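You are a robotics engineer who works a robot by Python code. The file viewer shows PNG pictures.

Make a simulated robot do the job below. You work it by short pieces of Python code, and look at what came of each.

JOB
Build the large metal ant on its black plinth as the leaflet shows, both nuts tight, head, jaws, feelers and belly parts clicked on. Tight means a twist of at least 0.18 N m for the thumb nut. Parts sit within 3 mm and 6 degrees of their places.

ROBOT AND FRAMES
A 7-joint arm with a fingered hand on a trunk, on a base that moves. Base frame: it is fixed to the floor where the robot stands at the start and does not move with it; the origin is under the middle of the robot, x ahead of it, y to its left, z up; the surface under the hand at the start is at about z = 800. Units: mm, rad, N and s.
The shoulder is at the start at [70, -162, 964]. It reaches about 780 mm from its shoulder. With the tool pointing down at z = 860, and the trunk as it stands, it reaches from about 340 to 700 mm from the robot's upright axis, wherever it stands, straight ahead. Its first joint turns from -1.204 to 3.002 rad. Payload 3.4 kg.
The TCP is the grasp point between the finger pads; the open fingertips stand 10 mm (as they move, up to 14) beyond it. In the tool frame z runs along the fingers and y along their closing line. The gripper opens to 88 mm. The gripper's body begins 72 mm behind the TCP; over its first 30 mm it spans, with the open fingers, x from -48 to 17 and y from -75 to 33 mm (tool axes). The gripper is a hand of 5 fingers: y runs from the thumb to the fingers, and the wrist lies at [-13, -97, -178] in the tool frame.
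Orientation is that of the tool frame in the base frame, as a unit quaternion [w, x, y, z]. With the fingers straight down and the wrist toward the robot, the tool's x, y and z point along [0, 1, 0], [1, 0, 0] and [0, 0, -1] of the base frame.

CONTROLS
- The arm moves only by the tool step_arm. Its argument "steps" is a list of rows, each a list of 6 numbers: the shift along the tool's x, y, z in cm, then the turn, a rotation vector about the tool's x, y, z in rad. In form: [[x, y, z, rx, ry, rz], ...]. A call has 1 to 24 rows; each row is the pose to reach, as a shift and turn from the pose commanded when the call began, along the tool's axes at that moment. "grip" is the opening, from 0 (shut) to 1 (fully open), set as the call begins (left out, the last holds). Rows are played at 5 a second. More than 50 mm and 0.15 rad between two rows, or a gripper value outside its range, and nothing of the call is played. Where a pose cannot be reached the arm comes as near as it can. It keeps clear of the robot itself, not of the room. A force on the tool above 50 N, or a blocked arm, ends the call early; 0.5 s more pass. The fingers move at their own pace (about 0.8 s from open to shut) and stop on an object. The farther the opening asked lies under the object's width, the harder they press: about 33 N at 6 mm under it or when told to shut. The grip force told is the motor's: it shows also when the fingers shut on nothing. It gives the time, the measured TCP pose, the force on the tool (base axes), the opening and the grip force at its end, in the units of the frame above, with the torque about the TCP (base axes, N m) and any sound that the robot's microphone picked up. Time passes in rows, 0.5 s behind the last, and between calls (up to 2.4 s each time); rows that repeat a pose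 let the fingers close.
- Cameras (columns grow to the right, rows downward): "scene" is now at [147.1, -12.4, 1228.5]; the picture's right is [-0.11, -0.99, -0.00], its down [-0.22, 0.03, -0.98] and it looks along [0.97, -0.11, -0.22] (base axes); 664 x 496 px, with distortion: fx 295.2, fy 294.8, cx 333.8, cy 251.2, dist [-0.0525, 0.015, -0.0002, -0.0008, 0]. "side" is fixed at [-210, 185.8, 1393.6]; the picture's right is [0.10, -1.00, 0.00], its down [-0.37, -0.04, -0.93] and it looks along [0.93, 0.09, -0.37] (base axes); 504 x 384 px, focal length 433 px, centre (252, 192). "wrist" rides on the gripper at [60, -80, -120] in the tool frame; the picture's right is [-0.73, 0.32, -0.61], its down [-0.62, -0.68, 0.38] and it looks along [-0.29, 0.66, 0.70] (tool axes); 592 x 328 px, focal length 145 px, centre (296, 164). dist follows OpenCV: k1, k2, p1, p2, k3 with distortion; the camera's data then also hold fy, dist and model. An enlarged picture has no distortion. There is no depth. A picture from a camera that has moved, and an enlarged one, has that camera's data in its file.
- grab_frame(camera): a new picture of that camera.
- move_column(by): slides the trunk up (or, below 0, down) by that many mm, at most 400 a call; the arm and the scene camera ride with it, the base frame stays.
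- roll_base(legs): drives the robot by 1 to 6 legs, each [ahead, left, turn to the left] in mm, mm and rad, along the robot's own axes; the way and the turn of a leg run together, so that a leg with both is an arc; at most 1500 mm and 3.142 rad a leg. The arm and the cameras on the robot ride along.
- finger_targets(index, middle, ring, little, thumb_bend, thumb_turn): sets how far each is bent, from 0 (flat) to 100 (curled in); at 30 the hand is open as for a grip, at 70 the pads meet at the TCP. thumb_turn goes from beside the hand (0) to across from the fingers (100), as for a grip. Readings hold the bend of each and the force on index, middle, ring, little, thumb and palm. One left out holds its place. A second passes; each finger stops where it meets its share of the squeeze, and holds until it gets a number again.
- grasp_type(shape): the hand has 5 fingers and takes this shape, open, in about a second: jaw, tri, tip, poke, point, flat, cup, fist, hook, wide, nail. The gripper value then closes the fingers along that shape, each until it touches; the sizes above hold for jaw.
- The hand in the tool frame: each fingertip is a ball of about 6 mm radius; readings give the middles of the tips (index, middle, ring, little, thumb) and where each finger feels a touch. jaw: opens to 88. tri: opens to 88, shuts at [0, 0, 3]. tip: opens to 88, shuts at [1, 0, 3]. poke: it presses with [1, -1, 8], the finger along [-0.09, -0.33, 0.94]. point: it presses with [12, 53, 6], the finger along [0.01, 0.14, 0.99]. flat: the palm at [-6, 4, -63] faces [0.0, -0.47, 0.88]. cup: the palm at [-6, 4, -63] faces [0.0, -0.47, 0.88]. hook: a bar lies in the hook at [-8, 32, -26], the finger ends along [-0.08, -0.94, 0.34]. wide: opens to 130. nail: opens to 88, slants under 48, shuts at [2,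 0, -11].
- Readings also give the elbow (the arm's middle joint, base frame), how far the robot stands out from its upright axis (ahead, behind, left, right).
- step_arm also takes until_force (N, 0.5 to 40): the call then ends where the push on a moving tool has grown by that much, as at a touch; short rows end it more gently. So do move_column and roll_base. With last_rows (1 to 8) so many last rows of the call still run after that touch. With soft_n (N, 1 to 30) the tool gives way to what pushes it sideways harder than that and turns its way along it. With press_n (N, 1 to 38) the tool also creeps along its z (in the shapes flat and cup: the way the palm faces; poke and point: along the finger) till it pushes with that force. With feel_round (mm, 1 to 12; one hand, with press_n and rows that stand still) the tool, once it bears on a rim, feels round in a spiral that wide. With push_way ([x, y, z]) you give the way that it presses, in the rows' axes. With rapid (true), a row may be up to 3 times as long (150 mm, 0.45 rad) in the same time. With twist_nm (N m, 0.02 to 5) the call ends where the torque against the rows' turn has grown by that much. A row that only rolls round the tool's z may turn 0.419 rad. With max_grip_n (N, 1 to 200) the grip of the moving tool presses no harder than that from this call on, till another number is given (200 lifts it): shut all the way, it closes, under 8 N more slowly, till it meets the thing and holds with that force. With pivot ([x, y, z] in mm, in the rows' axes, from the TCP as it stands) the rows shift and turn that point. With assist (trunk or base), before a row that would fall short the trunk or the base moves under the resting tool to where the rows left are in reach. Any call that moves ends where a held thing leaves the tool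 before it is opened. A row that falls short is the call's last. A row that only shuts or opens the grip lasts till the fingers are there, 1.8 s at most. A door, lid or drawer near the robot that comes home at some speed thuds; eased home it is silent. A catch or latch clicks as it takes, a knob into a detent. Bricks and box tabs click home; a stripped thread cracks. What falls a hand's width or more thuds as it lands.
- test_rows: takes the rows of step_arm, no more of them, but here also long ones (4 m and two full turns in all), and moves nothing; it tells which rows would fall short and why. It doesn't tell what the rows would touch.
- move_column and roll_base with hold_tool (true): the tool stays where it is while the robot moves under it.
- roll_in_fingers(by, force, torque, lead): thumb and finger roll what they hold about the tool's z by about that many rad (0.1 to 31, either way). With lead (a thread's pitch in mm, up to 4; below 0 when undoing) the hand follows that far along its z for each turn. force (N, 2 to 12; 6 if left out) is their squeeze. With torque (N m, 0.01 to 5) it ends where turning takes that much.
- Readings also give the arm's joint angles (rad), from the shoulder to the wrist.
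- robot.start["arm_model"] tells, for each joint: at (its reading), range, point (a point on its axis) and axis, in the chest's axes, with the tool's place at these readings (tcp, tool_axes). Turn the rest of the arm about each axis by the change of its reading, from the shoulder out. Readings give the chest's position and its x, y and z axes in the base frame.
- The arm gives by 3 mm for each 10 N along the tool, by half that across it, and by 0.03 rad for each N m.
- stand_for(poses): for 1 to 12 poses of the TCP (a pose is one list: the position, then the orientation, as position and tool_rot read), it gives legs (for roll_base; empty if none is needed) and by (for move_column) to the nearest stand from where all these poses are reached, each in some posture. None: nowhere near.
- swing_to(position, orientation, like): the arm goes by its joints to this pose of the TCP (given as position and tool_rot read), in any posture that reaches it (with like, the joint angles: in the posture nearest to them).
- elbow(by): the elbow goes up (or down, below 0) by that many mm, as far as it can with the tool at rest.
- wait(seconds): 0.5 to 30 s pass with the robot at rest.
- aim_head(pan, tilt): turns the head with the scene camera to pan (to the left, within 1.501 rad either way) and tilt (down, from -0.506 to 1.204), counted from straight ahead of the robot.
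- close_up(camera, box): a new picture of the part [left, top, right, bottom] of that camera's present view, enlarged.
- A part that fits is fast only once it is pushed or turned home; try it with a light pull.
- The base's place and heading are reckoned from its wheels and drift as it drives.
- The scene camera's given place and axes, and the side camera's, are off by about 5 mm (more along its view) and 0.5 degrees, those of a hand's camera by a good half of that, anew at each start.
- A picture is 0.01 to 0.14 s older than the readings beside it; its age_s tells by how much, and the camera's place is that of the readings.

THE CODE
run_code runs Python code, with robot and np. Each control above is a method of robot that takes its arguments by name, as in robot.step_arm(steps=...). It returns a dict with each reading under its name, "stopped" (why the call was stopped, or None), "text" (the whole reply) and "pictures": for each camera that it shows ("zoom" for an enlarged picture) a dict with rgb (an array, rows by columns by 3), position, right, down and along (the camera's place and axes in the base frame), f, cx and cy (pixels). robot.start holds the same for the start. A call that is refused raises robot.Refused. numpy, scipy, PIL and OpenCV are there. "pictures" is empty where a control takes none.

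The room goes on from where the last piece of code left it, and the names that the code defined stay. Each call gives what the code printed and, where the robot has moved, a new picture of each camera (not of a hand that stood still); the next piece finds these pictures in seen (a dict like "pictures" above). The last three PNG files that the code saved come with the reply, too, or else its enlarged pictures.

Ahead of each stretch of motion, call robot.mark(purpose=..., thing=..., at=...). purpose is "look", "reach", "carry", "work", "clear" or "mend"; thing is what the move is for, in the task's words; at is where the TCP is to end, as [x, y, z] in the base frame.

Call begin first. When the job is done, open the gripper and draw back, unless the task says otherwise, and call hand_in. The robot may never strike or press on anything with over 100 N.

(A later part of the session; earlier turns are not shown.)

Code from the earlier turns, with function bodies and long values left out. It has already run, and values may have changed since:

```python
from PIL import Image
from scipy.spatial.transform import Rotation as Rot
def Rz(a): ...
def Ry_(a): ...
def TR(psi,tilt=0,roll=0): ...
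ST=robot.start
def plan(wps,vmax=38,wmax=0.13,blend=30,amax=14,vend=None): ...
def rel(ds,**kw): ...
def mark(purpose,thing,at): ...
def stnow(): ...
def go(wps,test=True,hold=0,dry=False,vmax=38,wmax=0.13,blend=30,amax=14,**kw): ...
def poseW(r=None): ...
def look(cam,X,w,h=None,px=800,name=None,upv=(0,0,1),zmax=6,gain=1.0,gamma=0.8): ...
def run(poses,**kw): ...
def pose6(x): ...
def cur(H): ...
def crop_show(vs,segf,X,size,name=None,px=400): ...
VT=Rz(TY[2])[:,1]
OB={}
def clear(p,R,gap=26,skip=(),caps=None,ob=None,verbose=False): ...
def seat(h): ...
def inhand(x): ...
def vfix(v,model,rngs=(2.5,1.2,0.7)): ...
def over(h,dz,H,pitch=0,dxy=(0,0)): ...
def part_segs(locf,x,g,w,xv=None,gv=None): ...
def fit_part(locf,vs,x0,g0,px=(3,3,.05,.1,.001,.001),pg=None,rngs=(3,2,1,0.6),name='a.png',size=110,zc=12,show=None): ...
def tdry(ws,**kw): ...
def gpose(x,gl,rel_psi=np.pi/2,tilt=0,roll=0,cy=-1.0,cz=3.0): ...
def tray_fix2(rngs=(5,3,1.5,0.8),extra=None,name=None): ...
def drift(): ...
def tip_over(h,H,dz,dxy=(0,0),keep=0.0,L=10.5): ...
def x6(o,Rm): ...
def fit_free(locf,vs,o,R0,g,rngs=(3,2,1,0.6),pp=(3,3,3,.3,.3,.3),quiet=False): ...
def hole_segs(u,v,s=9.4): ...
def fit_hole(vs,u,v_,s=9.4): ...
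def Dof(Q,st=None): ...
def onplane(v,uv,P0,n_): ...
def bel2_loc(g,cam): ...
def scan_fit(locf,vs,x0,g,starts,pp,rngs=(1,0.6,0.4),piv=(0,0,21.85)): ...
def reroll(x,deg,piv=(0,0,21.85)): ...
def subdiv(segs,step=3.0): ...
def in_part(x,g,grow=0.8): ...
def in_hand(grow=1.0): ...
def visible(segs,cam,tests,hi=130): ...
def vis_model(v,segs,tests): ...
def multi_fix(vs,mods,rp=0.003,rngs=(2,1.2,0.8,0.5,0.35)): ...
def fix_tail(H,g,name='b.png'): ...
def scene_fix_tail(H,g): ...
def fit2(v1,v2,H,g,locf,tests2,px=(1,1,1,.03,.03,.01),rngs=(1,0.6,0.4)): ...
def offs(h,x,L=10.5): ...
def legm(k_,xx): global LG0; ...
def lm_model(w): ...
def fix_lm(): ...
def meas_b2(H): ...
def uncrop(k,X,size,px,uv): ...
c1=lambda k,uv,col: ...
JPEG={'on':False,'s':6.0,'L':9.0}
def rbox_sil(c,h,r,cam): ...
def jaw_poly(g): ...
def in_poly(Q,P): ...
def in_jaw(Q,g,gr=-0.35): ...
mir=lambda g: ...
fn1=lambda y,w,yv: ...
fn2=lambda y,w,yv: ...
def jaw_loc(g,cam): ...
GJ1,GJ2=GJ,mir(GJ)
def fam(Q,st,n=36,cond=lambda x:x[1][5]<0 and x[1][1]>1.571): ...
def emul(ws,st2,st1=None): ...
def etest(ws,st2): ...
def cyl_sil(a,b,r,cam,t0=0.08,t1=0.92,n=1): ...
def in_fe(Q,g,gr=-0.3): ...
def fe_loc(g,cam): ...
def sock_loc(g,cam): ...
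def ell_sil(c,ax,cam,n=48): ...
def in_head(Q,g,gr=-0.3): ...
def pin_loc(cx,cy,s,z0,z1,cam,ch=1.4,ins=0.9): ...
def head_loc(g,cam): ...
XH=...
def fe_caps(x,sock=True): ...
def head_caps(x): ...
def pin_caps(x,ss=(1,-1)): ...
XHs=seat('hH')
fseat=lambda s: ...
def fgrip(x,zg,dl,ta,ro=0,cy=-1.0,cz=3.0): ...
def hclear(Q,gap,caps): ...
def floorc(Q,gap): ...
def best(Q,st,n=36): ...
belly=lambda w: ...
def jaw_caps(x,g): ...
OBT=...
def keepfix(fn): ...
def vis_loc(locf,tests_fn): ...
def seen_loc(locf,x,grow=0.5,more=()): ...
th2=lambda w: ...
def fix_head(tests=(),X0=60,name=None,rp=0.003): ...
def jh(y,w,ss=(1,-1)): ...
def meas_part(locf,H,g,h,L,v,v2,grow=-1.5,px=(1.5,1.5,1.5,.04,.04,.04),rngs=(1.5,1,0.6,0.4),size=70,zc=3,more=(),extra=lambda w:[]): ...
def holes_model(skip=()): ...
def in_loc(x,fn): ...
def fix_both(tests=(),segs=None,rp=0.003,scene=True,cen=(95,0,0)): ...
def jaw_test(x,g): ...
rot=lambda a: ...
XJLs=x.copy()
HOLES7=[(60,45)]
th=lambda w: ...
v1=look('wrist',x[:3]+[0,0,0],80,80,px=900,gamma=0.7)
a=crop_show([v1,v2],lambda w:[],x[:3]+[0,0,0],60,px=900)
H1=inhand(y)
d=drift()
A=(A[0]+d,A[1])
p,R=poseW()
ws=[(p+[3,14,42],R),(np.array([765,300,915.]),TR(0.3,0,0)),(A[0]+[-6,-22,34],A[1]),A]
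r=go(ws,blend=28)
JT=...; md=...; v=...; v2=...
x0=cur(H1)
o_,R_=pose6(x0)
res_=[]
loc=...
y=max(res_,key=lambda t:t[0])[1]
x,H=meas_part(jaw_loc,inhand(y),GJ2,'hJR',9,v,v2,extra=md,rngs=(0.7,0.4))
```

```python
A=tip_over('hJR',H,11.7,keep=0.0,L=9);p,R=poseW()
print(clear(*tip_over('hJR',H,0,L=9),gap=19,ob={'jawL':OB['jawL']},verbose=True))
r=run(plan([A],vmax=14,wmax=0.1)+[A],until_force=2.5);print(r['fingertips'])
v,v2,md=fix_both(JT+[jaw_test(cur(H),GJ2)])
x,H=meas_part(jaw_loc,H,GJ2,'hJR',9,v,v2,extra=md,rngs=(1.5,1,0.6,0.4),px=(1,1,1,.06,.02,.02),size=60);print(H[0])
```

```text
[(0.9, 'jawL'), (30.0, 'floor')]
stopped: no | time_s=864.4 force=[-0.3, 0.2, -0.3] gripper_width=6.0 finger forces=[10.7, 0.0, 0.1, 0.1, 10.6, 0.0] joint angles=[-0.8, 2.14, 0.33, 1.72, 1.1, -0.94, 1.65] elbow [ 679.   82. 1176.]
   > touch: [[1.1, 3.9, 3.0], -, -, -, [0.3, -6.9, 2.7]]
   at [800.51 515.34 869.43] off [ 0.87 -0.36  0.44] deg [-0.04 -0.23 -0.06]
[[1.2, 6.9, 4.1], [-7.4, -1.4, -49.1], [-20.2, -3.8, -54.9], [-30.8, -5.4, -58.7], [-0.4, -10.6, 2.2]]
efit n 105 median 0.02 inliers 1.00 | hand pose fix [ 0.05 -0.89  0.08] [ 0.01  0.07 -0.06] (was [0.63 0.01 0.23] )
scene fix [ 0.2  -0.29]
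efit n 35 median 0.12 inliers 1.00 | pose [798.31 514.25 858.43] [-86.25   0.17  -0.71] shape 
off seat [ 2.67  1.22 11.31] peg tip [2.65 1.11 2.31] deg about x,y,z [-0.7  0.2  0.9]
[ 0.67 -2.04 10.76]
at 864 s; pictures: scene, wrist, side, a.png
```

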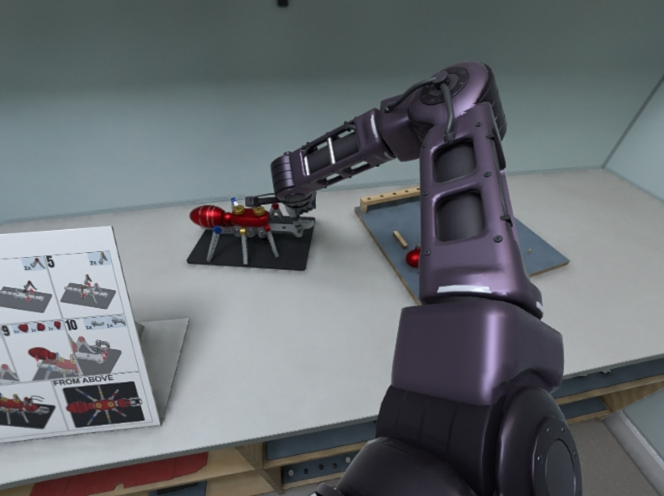

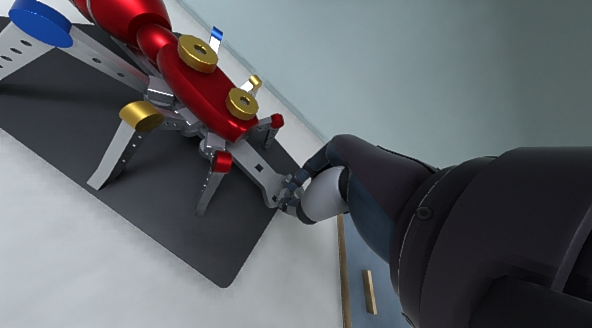

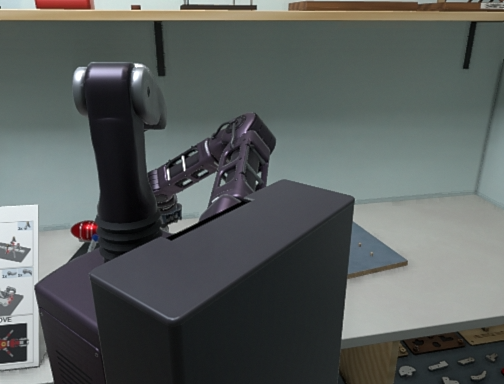

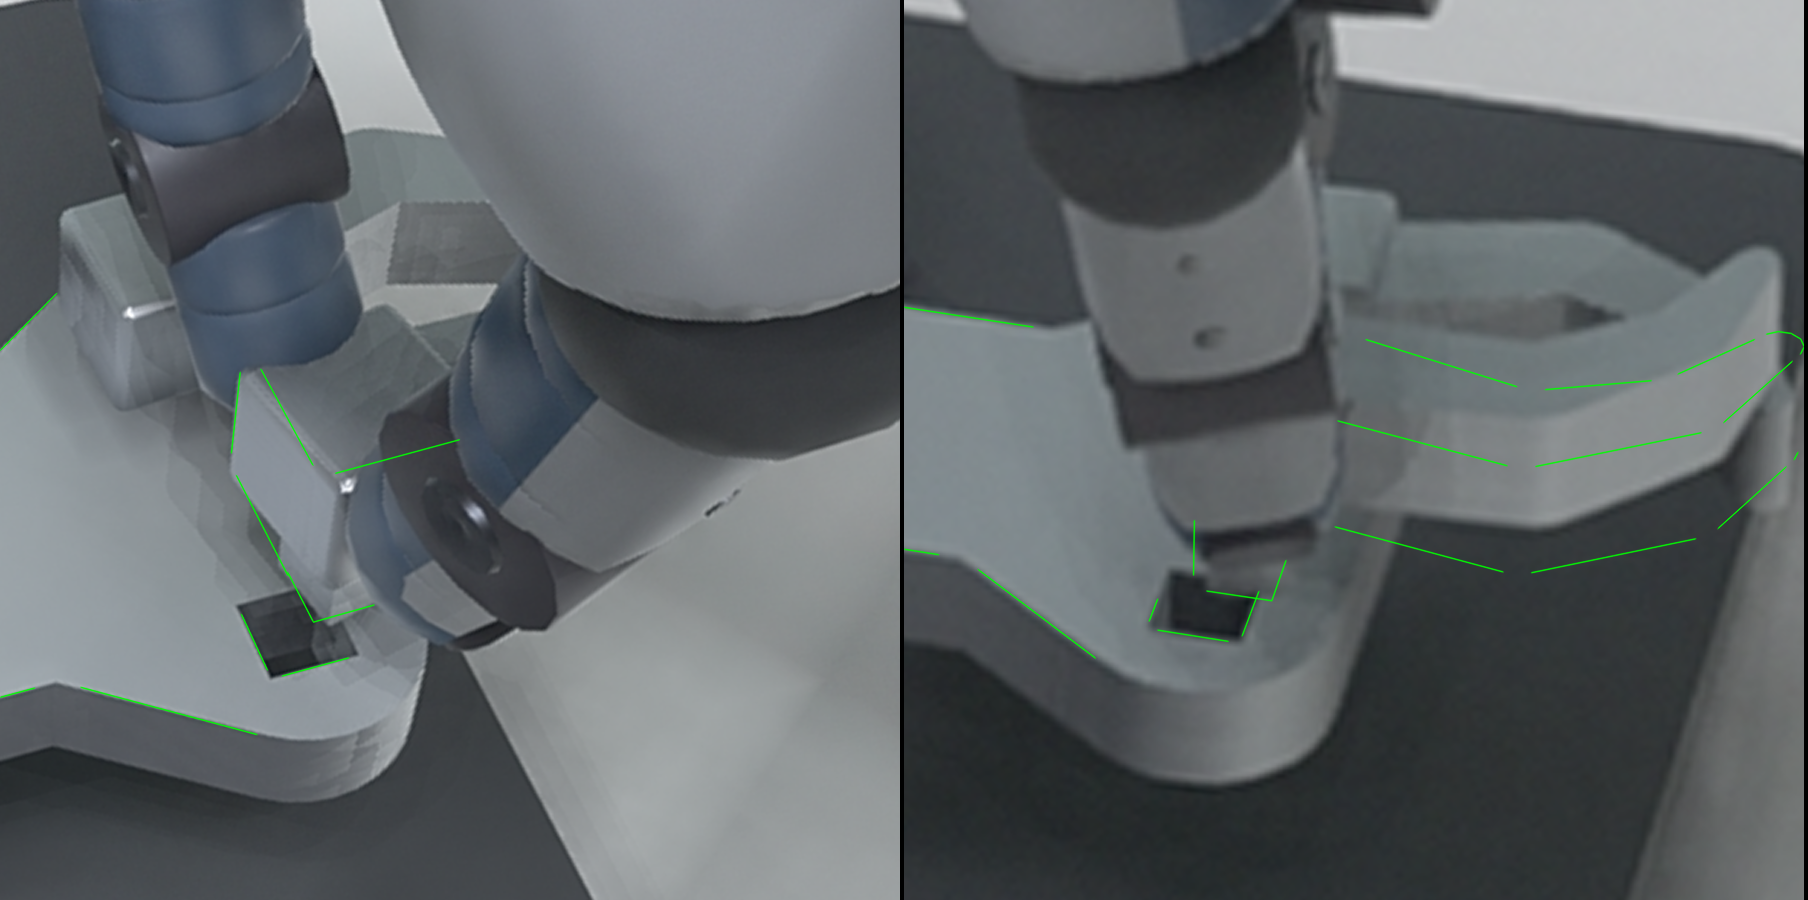

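```python
def refind(H,g,h,yws,pts=(0,),locf=jaw_loc,piv=8,L=9):
    x0=cur(H);o_,R_=pose6(x0);res_=[]
    for yw in yws:
        for pt in pts:
            Rn=R_@Rz(np.radians(yw))@Ry_(np.radians(pt));on=o_+R_@[0,0,piv]-Rn@[0,0,piv];xx=x6(on,Rn);loc=seen_loc(locf,xx,-1.5)
            y,sc=fit_free(loc,[v,v2],on,Rn,g,rngs=(2,1.2,0.7,0.4),pp=(1.5,1.5,1.5,.1,.1,.1),quiet=True);res_.append((sc,y));print(yw,pt,sc,end=' ');offs(h,y,L)
    y=max(res_,key=lambda t:t[0])[1]
    x,H=meas_part(locf,inhand(y),g,h,L,v,v2,extra=md,rngs=(0.7,0.4));print(H[0],np.degrees(Rot.from_matrix(TR(np.pi/2)@H[1]).as_rotvec()));return x,H
x,H=refind(H,GJ2,'hJR',(6,10,14,18),(0,-3))
```

```text
6 0 82 off seat [ 3.16  0.95 11.84] peg tip [3.36 0.83 2.85] deg about x,y,z [-0.9 -1.2 14. ]
6 -3 82 off seat [ 3.16  0.95 11.83] peg tip [3.37 0.84 2.84] deg about x,y,z [-0.9 -1.2 14. ]
10 0 79 off seat [ 3.14  0.96 11.86] peg tip [3.34 0.84 2.86] deg about x,y,z [-0.9 -1.2 13.9]
10 -3 80 off seat [ 3.19  0.99 11.76] peg tip [3.39 0.86 2.77] deg about x,y,z [-1.  -1.2 14.1]
14 0 77 off seat [ 3.06  0.77 12.1 ] peg tip [3.27 0.7  3.1 ] deg about x,y,z [-0.6 -1.3 13.3]
14 -3 78 off seat [ 3.02  0.8  12.1 ] peg tip [3.21 0.72 3.11] deg about x,y,z [-0.6 -1.1 13.4]
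18 0 79 off seat [ 3.16  1.01 11.8 ] peg tip [3.36 0.88 2.8 ] deg about x,y,z [-1.  -1.2 14. ]
18 -3 79 off seat [ 3.12  0.89 11.94] peg tip [3.32 0.78 2.94] deg about x,y,z [-0.8 -1.2 13.7]
efit n 85 median 0.08 inliers 0.99 | pose [797.96 513.8  859.1 ] [-73.56  -1.15  -0.92] shape 
off seat [ 3.1   0.86 11.98] peg tip [3.31 0.76 2.98] deg about x,y,z [-0.8 -1.3 13.6]
[ 0.27 -2.44 10.1 ] [-2.79  1.64  5.05]
at 864 s; pictures: a.png
```

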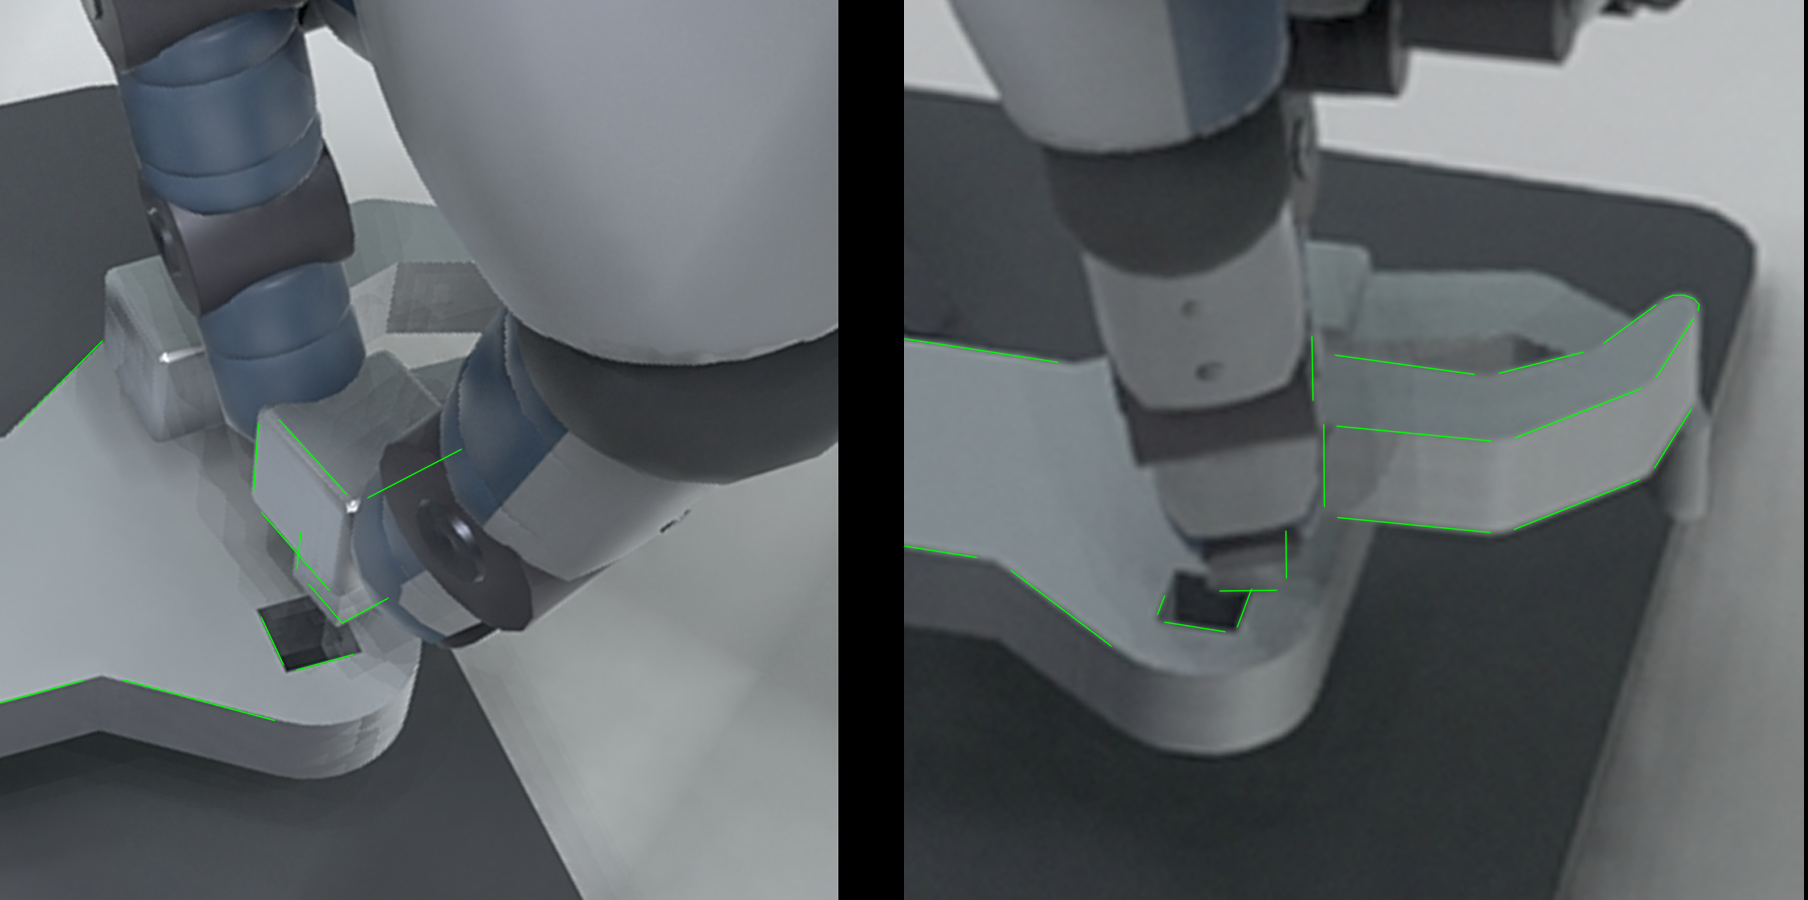

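```python
A=tip_over('hJR',H,11.9,keep=0.15,L=9);p,R=poseW()
r=run(plan([A],vmax=10,wmax=0.06)+[A,A],until_force=2.5,grip=0,max_grip_n=6);print(r['fingertips'])
v,v2,md=fix_both(JT+[jaw_test(cur(H),GJ2)])
x,H=refind(H,GJ2,'hJR',(-12,-6,0,4))
```

```text
stopped: no | time_s=866.0 force=[-0.6, 0.0, -0.7] gripper_width=6.4 finger forces=[5.8, 0.1, 0.0, 0.0, 5.8, 0.0] joint angles=[-0.85, 2.21, 0.36, 1.7, 1.15, -1.05, 1.84] elbow [ 685.  106. 1181.]
   > mean force: [-0.04, 0.04, -0.35]
   > touch: [[1.4, 5.5, 3.9], -, -, -, [0.4, -6.7, 2.0]]
   at [798.63 517.47 868.22] off [-0.3   0.55 -1.01] deg [-0.42 -0.11  0.21]
[[0.8, 8.0, 4.3], [-7.4, -1.4, -49.1], [-20.2, -3.8, -54.9], [-30.8, -5.4, -58.7], [-0.5, -12.5, 2.7]]
efit n 97 median 0.01 inliers 1.00 | hand pose fix [ 0.36 -1.26 -0.36] [ 0.    0.06 -0.06] (was [ 0.91  0.19 -0.38] )
scene fix [ 0.38 -0.37]
-12 0 81 off seat [ 0.58 -0.77 10.59] peg tip [ 0.76 -0.83  1.59] deg about x,y,z [-0.4 -1.1 -1.7]
-6 0 78 off seat [ 0.58 -0.77 10.58] peg tip [ 0.76 -0.83  1.58] deg about x,y,z [-0.4 -1.1 -1.6]
0 0 80 off seat [ 0.58 -0.76 10.59] peg tip [ 0.75 -0.83  1.59] deg about x,y,z [-0.5 -1.1 -1.7]
4 0 78 off seat [ 0.58 -0.71 10.59] peg tip [ 0.75 -0.77  1.59] deg about x,y,z [-0.3 -1.1 -1.7]
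efit n 86 median 0.06 inliers 1.00 | pose [796.23 516.24 857.7 ] [-88.81  -1.11  -0.35] shape 
off seat [ 0.58 -0.75 10.58] peg tip [ 0.75 -0.81  1.58] deg about x,y,z [-0.4 -1.1 -1.6]
[ 0.62 -2.4  10.42] [-3.12  1.04  1.25]
at 866 s; pictures: scene, wrist, side, a.png
```

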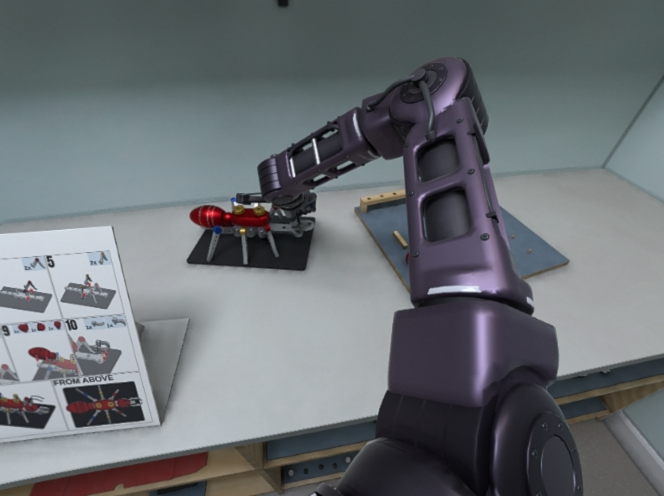

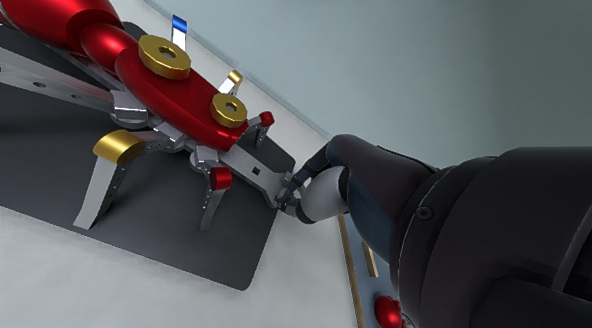

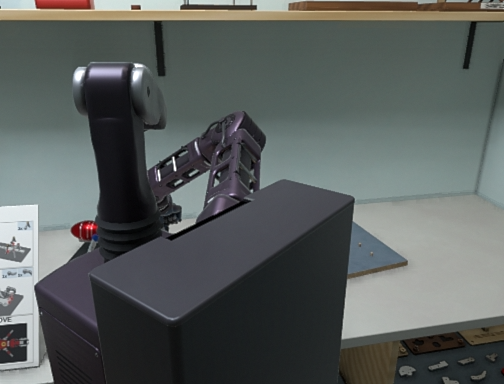

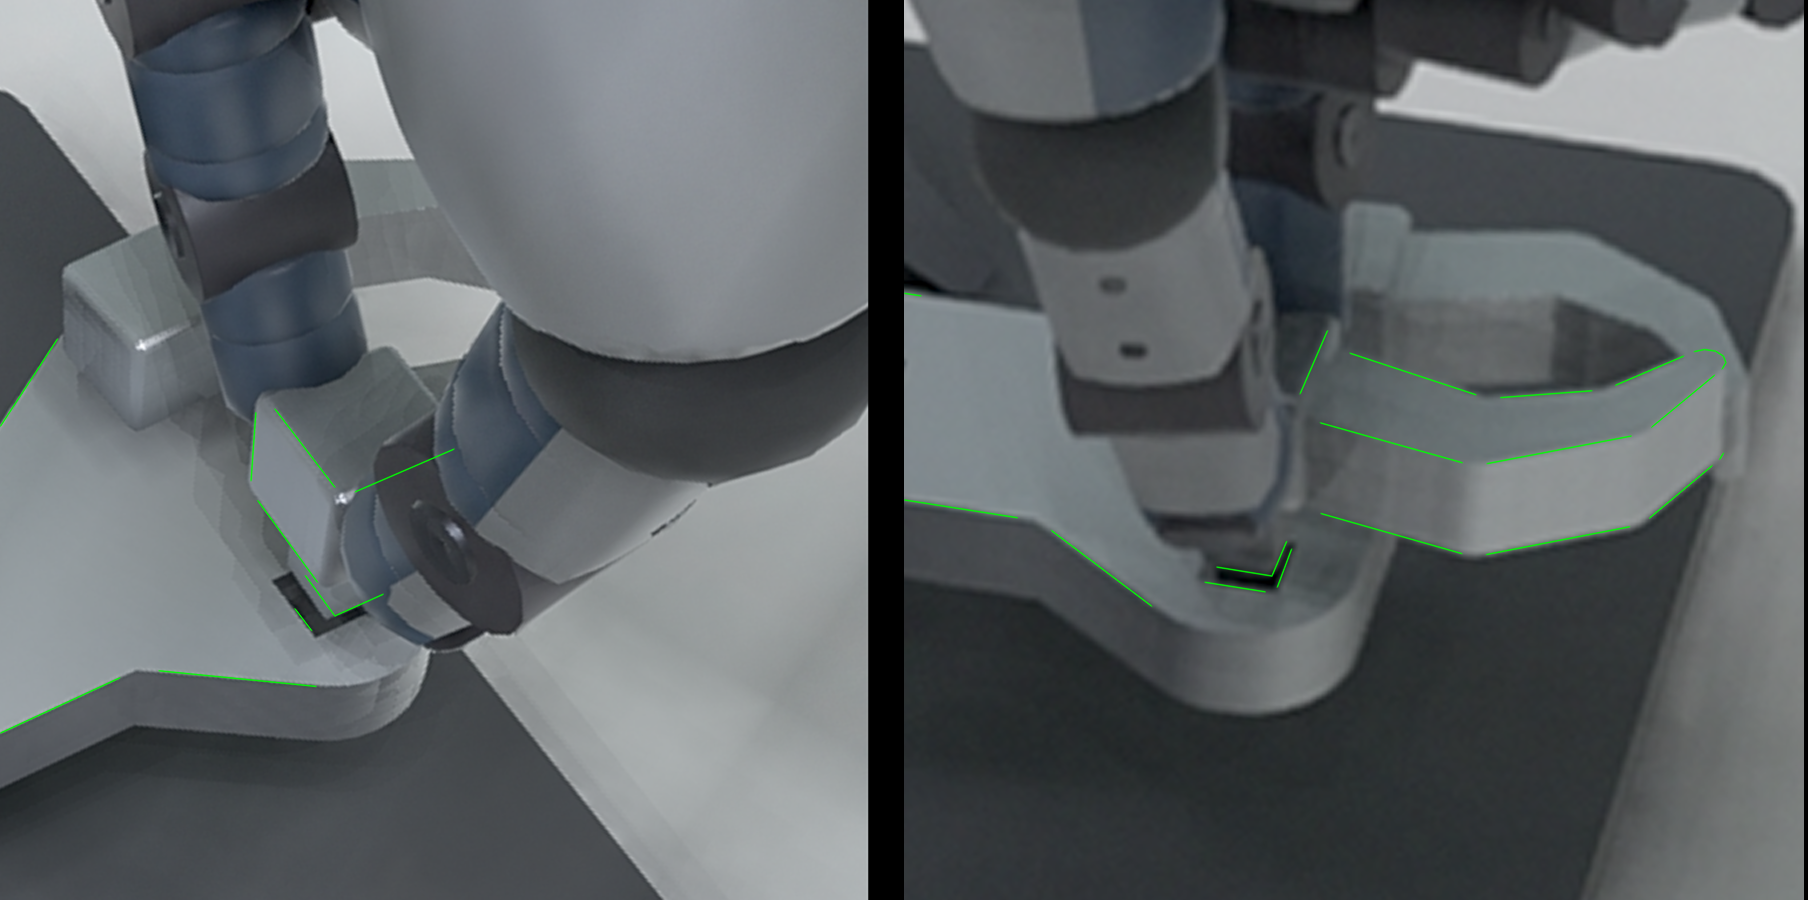

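```python
r=run([tip_over('hJR',H,z,dxy=(0,0),L=9,keep=0.5) for z in (10.5,10.2,9.5,8.5,7.3,6,4.5,3,1.5,0.3)],until_force=2.0);print(r['fingertips'])
v,v2,md=fix_both(JT+[jaw_test(cur(H),GJ2)]);JPEG['on']=False
x,H=refind(H,GJ2,'hJR',(-4,0,4),(0,4))
```

```text
stopped: no | time_s=868.5 force=[0.6, 0.0, 0.7] gripper_width=7.4 finger forces=[6.0, 0.0, 0.0, 0.0, 4.7, 0.0] joint angles=[-0.87, 2.2, 0.36, 1.7, 1.12, -1.02, 1.86] elbow [ 686.  103. 1177.]
   > touch: [[1.2, 5.5, 2.3], -, -, -, [0.5, -7.4, 2.0]]
   at [799.29 516.68 859.29] off [0.45 0.05 1.33] deg [ 0.01  0.19 -0.31]
[[0.5, 6.0, 2.9], [-7.4, -1.4, -49.1], [-20.2, -3.8, -54.9], [-29.5, -4.2, -57.8], [-0.3, -10.5, 2.1]]
efit n 97 median 0.01 inliers 1.00 | hand pose fix [-0.43 -0.08 -1.41] [-0.01  0.07 -0.04] (was [ 0.35  0.59 -0.61] )
scene fix [ 0.09 -0.29]
-4 0 84 off seat [ 0.21 -0.21  1.56] peg tip [ 0.08 -0.2  -7.44] deg about x,y,z [ 0.1  0.9 -0. ]
-4 4 77 off seat [ 0.22 -0.15  1.55] peg tip [ 0.07 -0.12 -7.45] deg about x,y,z [ 0.2  0.9 -0.1]
0 0 77 off seat [ 0.22 -0.15  1.53] peg tip [ 0.08 -0.12 -7.46] deg about x,y,z [ 0.2  0.9 -0. ]
0 4 77 off seat [ 0.22 -0.15  1.54] peg tip [ 0.07 -0.12 -7.46] deg about x,y,z [0.2 0.9 0. ]
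4 0 77 off seat [ 0.22 -0.15  1.52] peg tip [ 0.08 -0.12 -7.48] deg about x,y,z [0.1 0.9 0.1]
4 4 77 off seat [ 0.22 -0.15  1.52] peg tip [ 0.07 -0.13 -7.48] deg about x,y,z [0.1 1.  0.1]
efit n 80 median 0.07 inliers 1.00 | pose [796.81 516.63 848.67] [-87.21   0.92   0.17] shape 
off seat [ 0.21 -0.15  1.55] peg tip [ 0.07 -0.13 -7.45] deg about x,y,z [ 0.2  0.9 -0. ]
[ 0.92 -2.18  9.71] [-2.52  2.54  2.34]
at 869 s; pictures: scene, wrist, side, a.png
```

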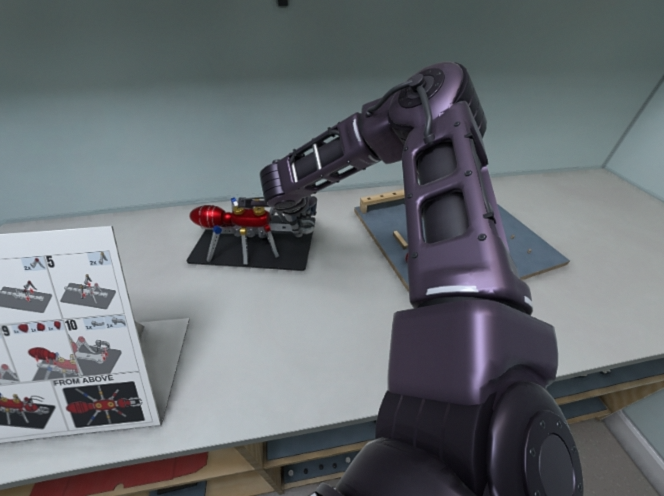

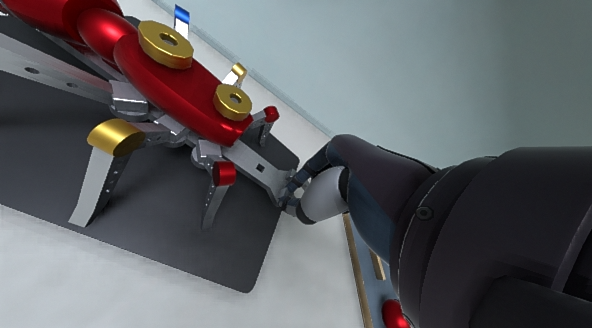

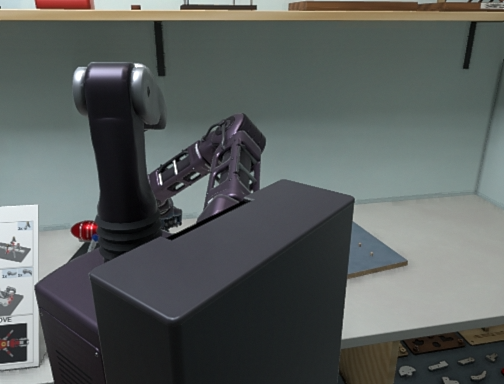

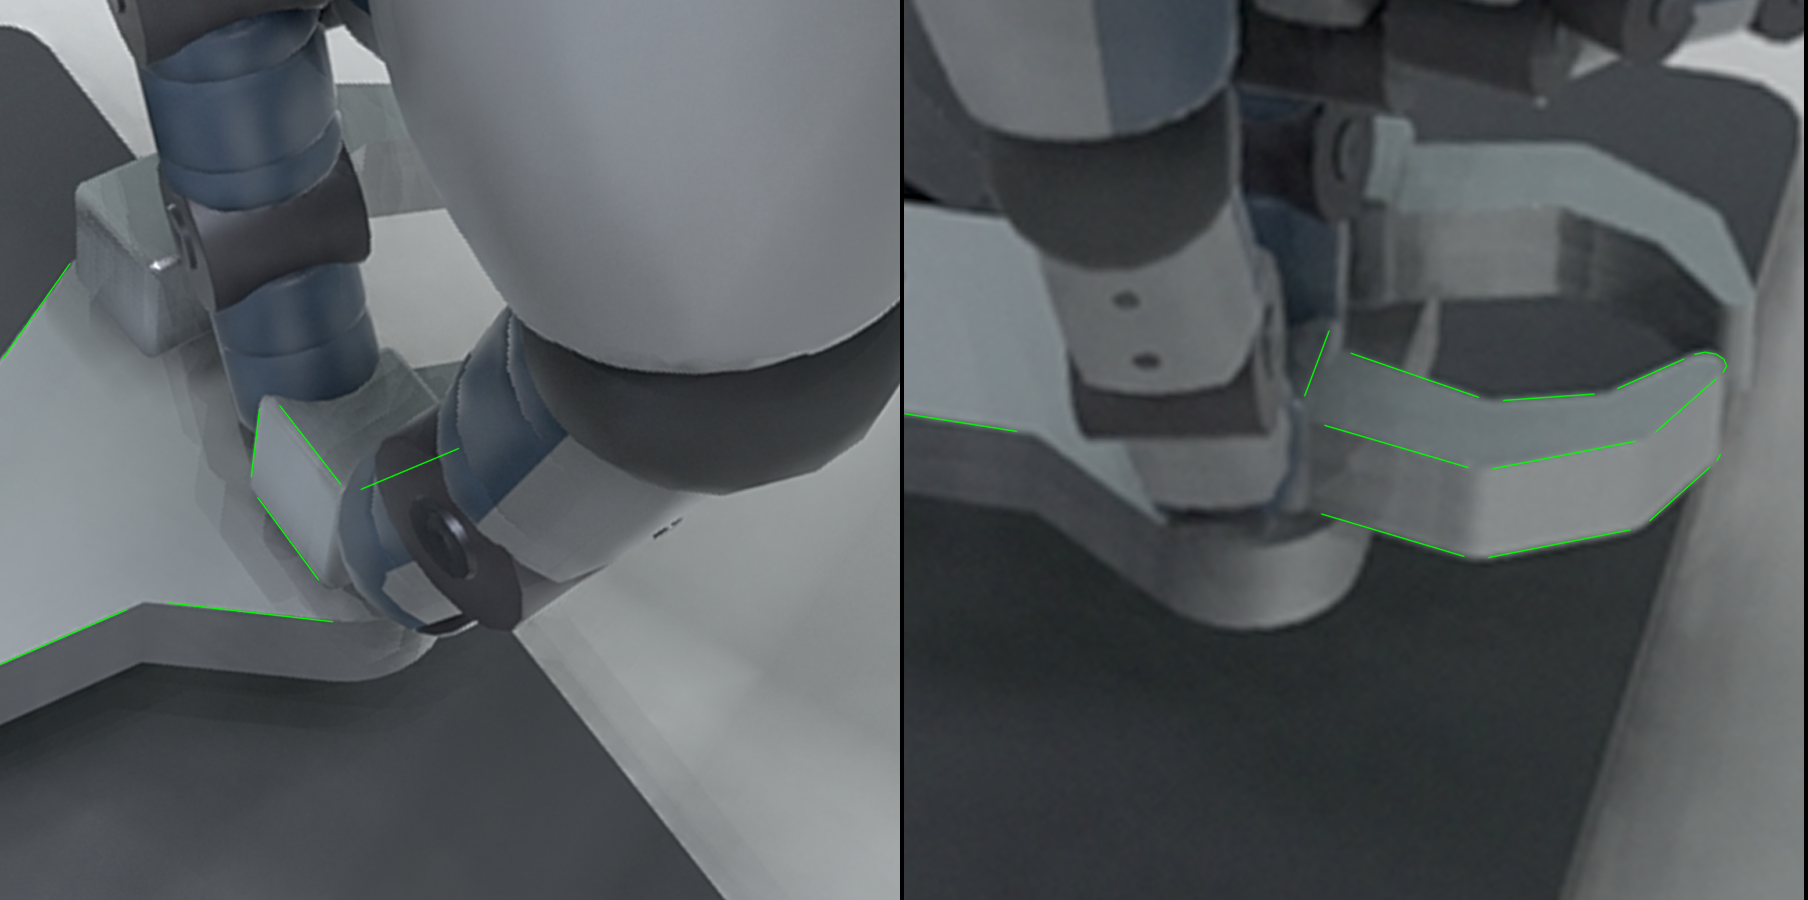

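```python
mark('work','second jaw: press home',over('hJR',0,H)[0]);p,R=poseW();o_=seat('hJR')[:3]
rot=lambda a,z:(o_+Rz(np.radians(a))@(p-o_)+[0,0,-z],Rz(np.radians(a))@R)
r=run([rot(-1.2,z) for z in (0.5,1.2,2,2.8,3.6,4.4,5.2)],until_force=5.5,grip=0,max_grip_n=9.5);print(r['fingertips'])
v,v2,md=fix_both(JT+[jaw_test(cur(H),GJ2)])
x,H=refind(inhand(seat('hJR')),GJ2,'hJR',(-4,0,4))
```

```text
stopped: stopped in row 7: the force on the tool  | time_s=870.7 force=[0.5, 0.2, 3.0] gripper_width=6.8 finger forces=[8.5, 0.0, 0.1, 0.0, 7.9, 0.0] joint angles=[-0.89, 2.21, 0.36, 1.69, 1.11, -1.03, 1.88] elbow [ 690.  106. 1172.]
   > touch: [[0.7, 4.0, 3.9], -, -, -, [-0.1, -7.0, 1.7]]
   > heard: snap
   at [799.17 516.62 856.33] off [0.66 0.66 3.04] deg [-0.   -0.45  0.37]
[[0.5, 6.0, 2.9], [-7.4, -1.4, -49.1], [-20.2, -3.8, -54.9], [-29.5, -4.2, -57.8], [-0.3, -10.5, 2.1]]
efit n 100 median 0.01 inliers 1.00 | hand pose fix [-0.53 -0.82 -0.48] [ 0.02  0.05 -0.09] (was [-0.47 -0.48 -0.07] )
scene fix [ 0.42 -0.29]
-4 0 77 off seat [ 0.21  0.17 -0.39] peg tip [ 0.27  0.14 -9.39] deg about x,y,z [-0.2 -0.4  0.3]
0 0 77 off seat [ 0.2   0.18 -0.4 ] peg tip [ 0.25  0.16 -9.4 ] deg about x,y,z [-0.2 -0.3  0.4]
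4 0 79 off seat [ 0.19  0.18 -0.46] peg tip [ 0.22  0.14 -9.46] deg about x,y,z [-0.3 -0.1  0.7]
efit n 79 median 0.08 inliers 1.00 | pose [797.15 516.66 846.7 ] [-86.69  -0.26  -0.21] shape 
off seat [ 0.2   0.19 -0.43] peg tip [ 0.24  0.16 -9.43] deg about x,y,z [-0.2 -0.3  0.5]
[ 0.62 -2.47  9.09] [-3.25  1.38  3.82]
at 871 s; pictures: scene, wrist, side, a.png
```

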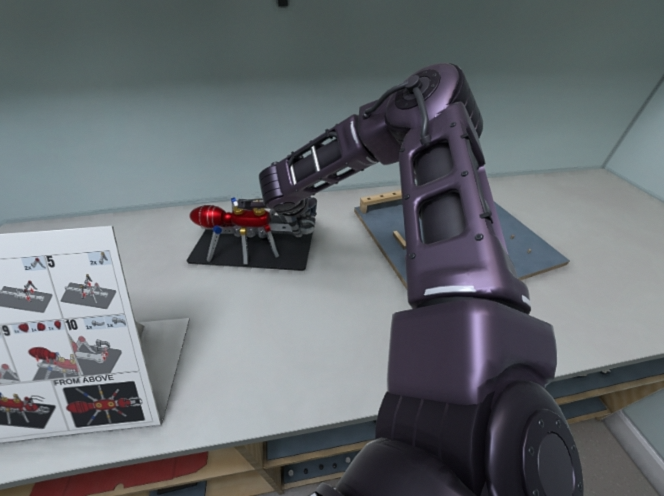

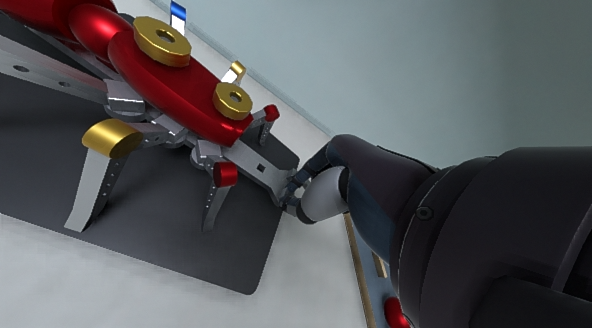

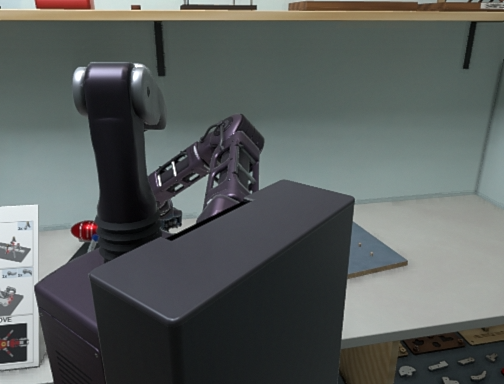

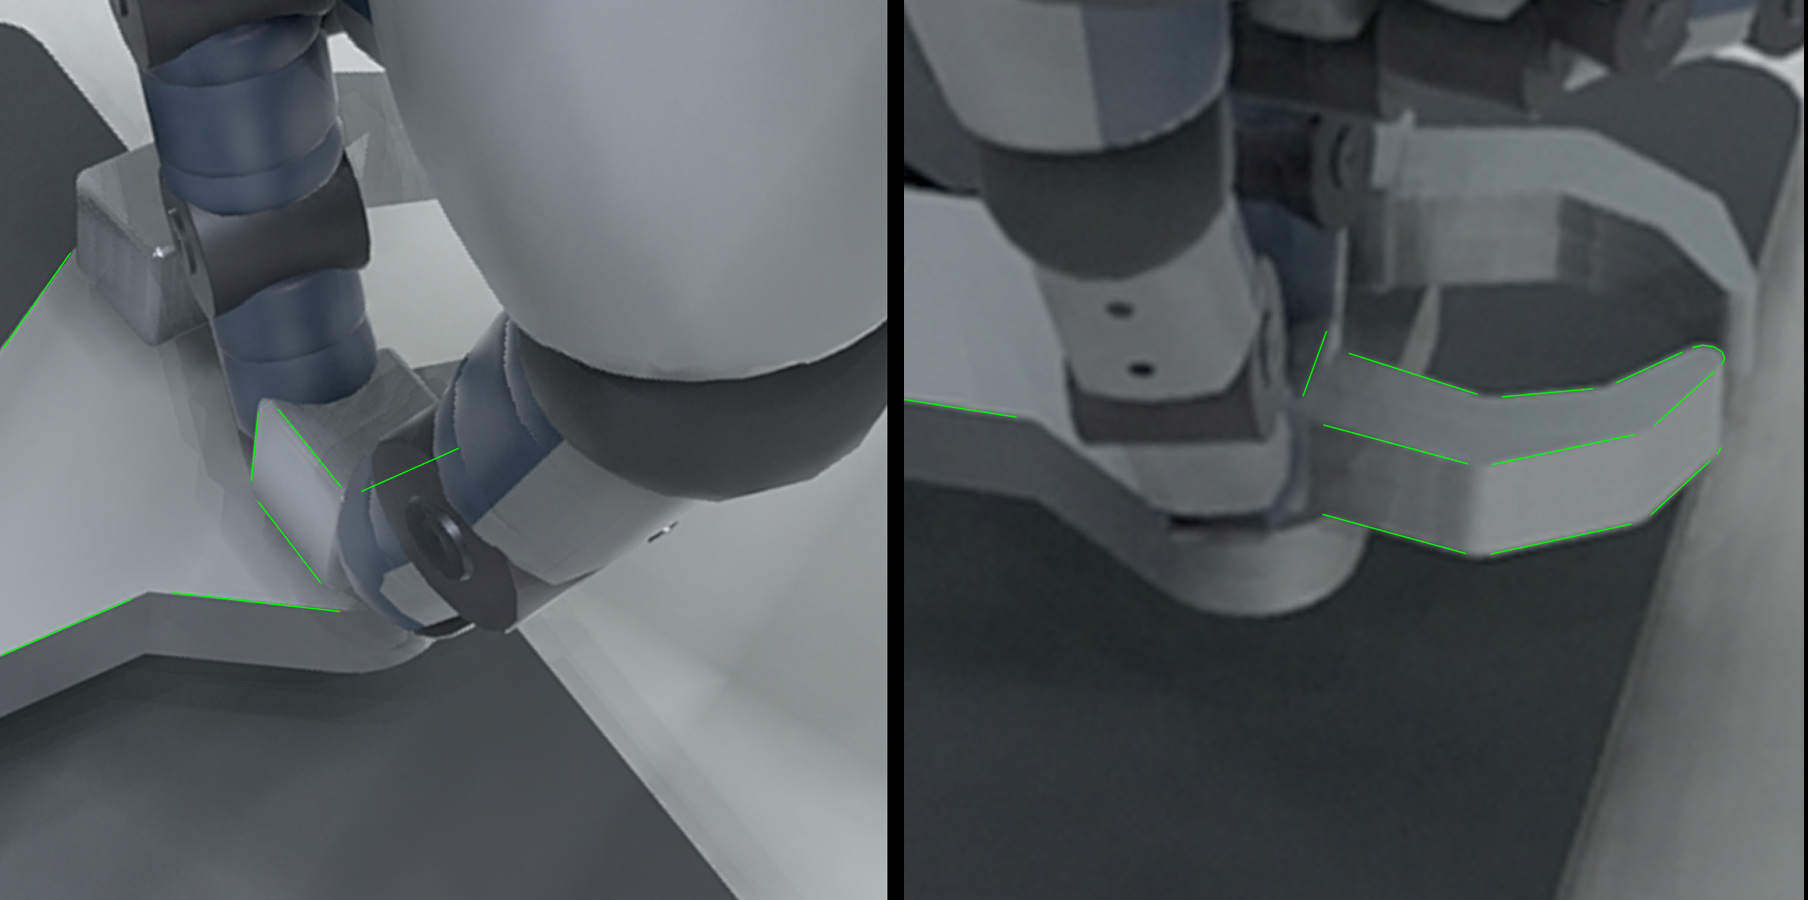

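```python
mark('work','second jaw: light pull',poseW()[0]);z0=ST['position'][2]
r=rel([[0,0,z] for z in (0.7,1.4,2.1,2.8,2.8)],until_force=4.8);print('hand rose',r['position'][2]-z0)
v,v2,md=fix_both(JT+[jaw_test(seat('hJR'),GJ2)])
x,H=meas_part(jaw_loc,inhand(seat('hJR')),GJ2,'hJR',9,v,v2,extra=md,rngs=(1,0.6,0.4),size=60);XJRs=x.copy()
OB['jawR']=jaw_caps(XJRs,GJ2);OBT.pop('j2');SHAPE='tri'
for k in ('head','fe1','fe2'): OB.pop(k,None)
for gx in (-2,0):
  for t in (0,0.15,0.3):
    for dl in (0,-0.12):
        A=gpose(seat('hH'),(gx,0,14),rel_psi=np.pi/2+dl,tilt=t,cy=-2.5);Q=gpose(XH,(gx,0,14),rel_psi=np.pi/2+dl,tilt=t,cy=-2.5)
        print(gx,t,dl,clear(*A,gap=52,skip=('spine',),verbose=True)[:2],clear(*A,gap=64,skip=('spine',),verbose=True)[:2],'pins',clear(*A,gap=52,ob={'p':pin_caps(XHs)+head_caps(XHs)[2:]})[0],'tray',clear(*Q,gap=68,ob=OBT,skip=('head',),verbose=True)[:2],best(A,stnow())[0],best(Q,stnow())[0])
SHAPE='tip'
```

```text
stopped: no | time_s=871.9 force=[-0.8, 0.9, -2.9] gripper_width=6.5 finger forces=[7.4, 0.1, 0.0, 0.0, 8.4, 0.0] joint angles=[-0.88, 2.21, 0.36, 1.69, 1.12, -1.03, 1.88] elbow [ 686.  105. 1174.]
   > touch: [[1.5, 4.1, 2.9], -, -, -, [0.7, -8.0, 2.1]]
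   at [799.97 516.3  857.24]
hand rose 1.8000000000000682
efit n 97 median 0.01 inliers 1.00 | hand pose fix [-0.64 -0.76 -1.33] [ 0.02  0.05 -0.08] (was [-0.28 -0.52 -0.96] )
scene fix [ 0.33 -0.25]
efit n 75 median 0.08 inliers 1.00 | pose [797.15 516.7  846.77] [-86.89  -0.22  -0.1 ] shape 
off seat [ 0.16  0.19 -0.36] peg tip [ 0.2   0.18 -9.36] deg about x,y,z [-0.1 -0.2  0.3]
-2 0 0 [(1.0, 'R2'), (8.9, 'R1')] [(-0.2, 'R2'), (7.2, 'R1')] pins (3.7, 'p') tray [(3.6, 'fe1'), (5.9, 'floor')] 0.19 0.44
-2 0 -0.12 [(5.1, 'R2'), (5.7, 'R1')] [(3.1, 'R1'), (4.9, 'R2')] pins (4.9, 'p') tray [(-0.1, 'fe1'), (5.9, 'floor')] 0.17 0.45
-2 0.15 0 [(3.1, 'R2'), (10.9, 'R1')] [(2.1, 'R2'), (9.4, 'R1')] pins (3.5, 'p') tray [(4.1, 'fe1'), (5.9, 'floor')] 0.26 0.43
-2 0.15 -0.12 [(7.3, 'R2'), (7.5, 'R1')] [(5.1, 'R1'), (7.2, 'R2')] pins (4.9, 'p') tray [(0.9, 'fe1'), (5.9, 'floor')] 0.23 0.43
-2 0.3 0 [(5.4, 'R2'), (12.9, 'R1')] [(4.6, 'R2'), (11.5, 'R1')] pins (3.3, 'p') tray [(4.0, 'fe1'), (5.1, 'floor')] 0.33 0.44
-2 0.3 -0.12 [(9.3, 'R1'), (9.7, 'R2')] [(7.2, 'R1'), (9.2, 'R2')] pins (4.6, 'p') tray [(0.9, 'fe1'), (5.1, 'floor')] 0.3 0.42
0 0 0 [(2.9, 'R2'), (10.7, 'R1')] [(1.8, 'R2'), (9.2, 'R1')] pins (3.0, 'p') tray [(5.4, 'fe1'), (5.9, 'floor')] 0.19 0.44
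0 0 -0.12 [(7.0, 'R2'), (7.4, 'R1')] [(5.0, 'R1'), (6.9, 'R2')] pins (4.0, 'p') tray [(1.5, 'fe1'), (5.9, 'floor')] 0.17 0.44
0 0.15 0 [(5.0, 'R2'), (12.8, 'R1')] [(4.1, 'R2'), (11.3, 'R1')] pins (2.9, 'p') tray [(5.9, 'fe1'), (5.9, 'floor')] 0.27 0.43
0 0.15 -0.12 [(9.3, 'R2'), (9.3, 'R1')] [(7.1, 'R1'), (9.2, 'R2')] pins (3.9, 'p') tray [(2.6, 'fe1'), (5.9, 'floor')] 0.24 0.43
0 0.3 0 [(7.4, 'R2'), (14.8, 'R1')] [(6.6, 'R2'), (13.5, 'R1')] pins (2.7, 'p') tray [(5.1, 'floor'), (5.9, 'fe1')] 0.34 0.44
0 0.3 -0.12 [(11.1, 'R1'), (11.7, 'R2')] [(9.1, 'R1'), (10.9, 'R2')] pins (3.7, 'p') tray [(2.5, 'fe1'), (5.1, 'floor')] 0.31 0.42
at 872 s; pictures: scene, wrist, side, a.png
```

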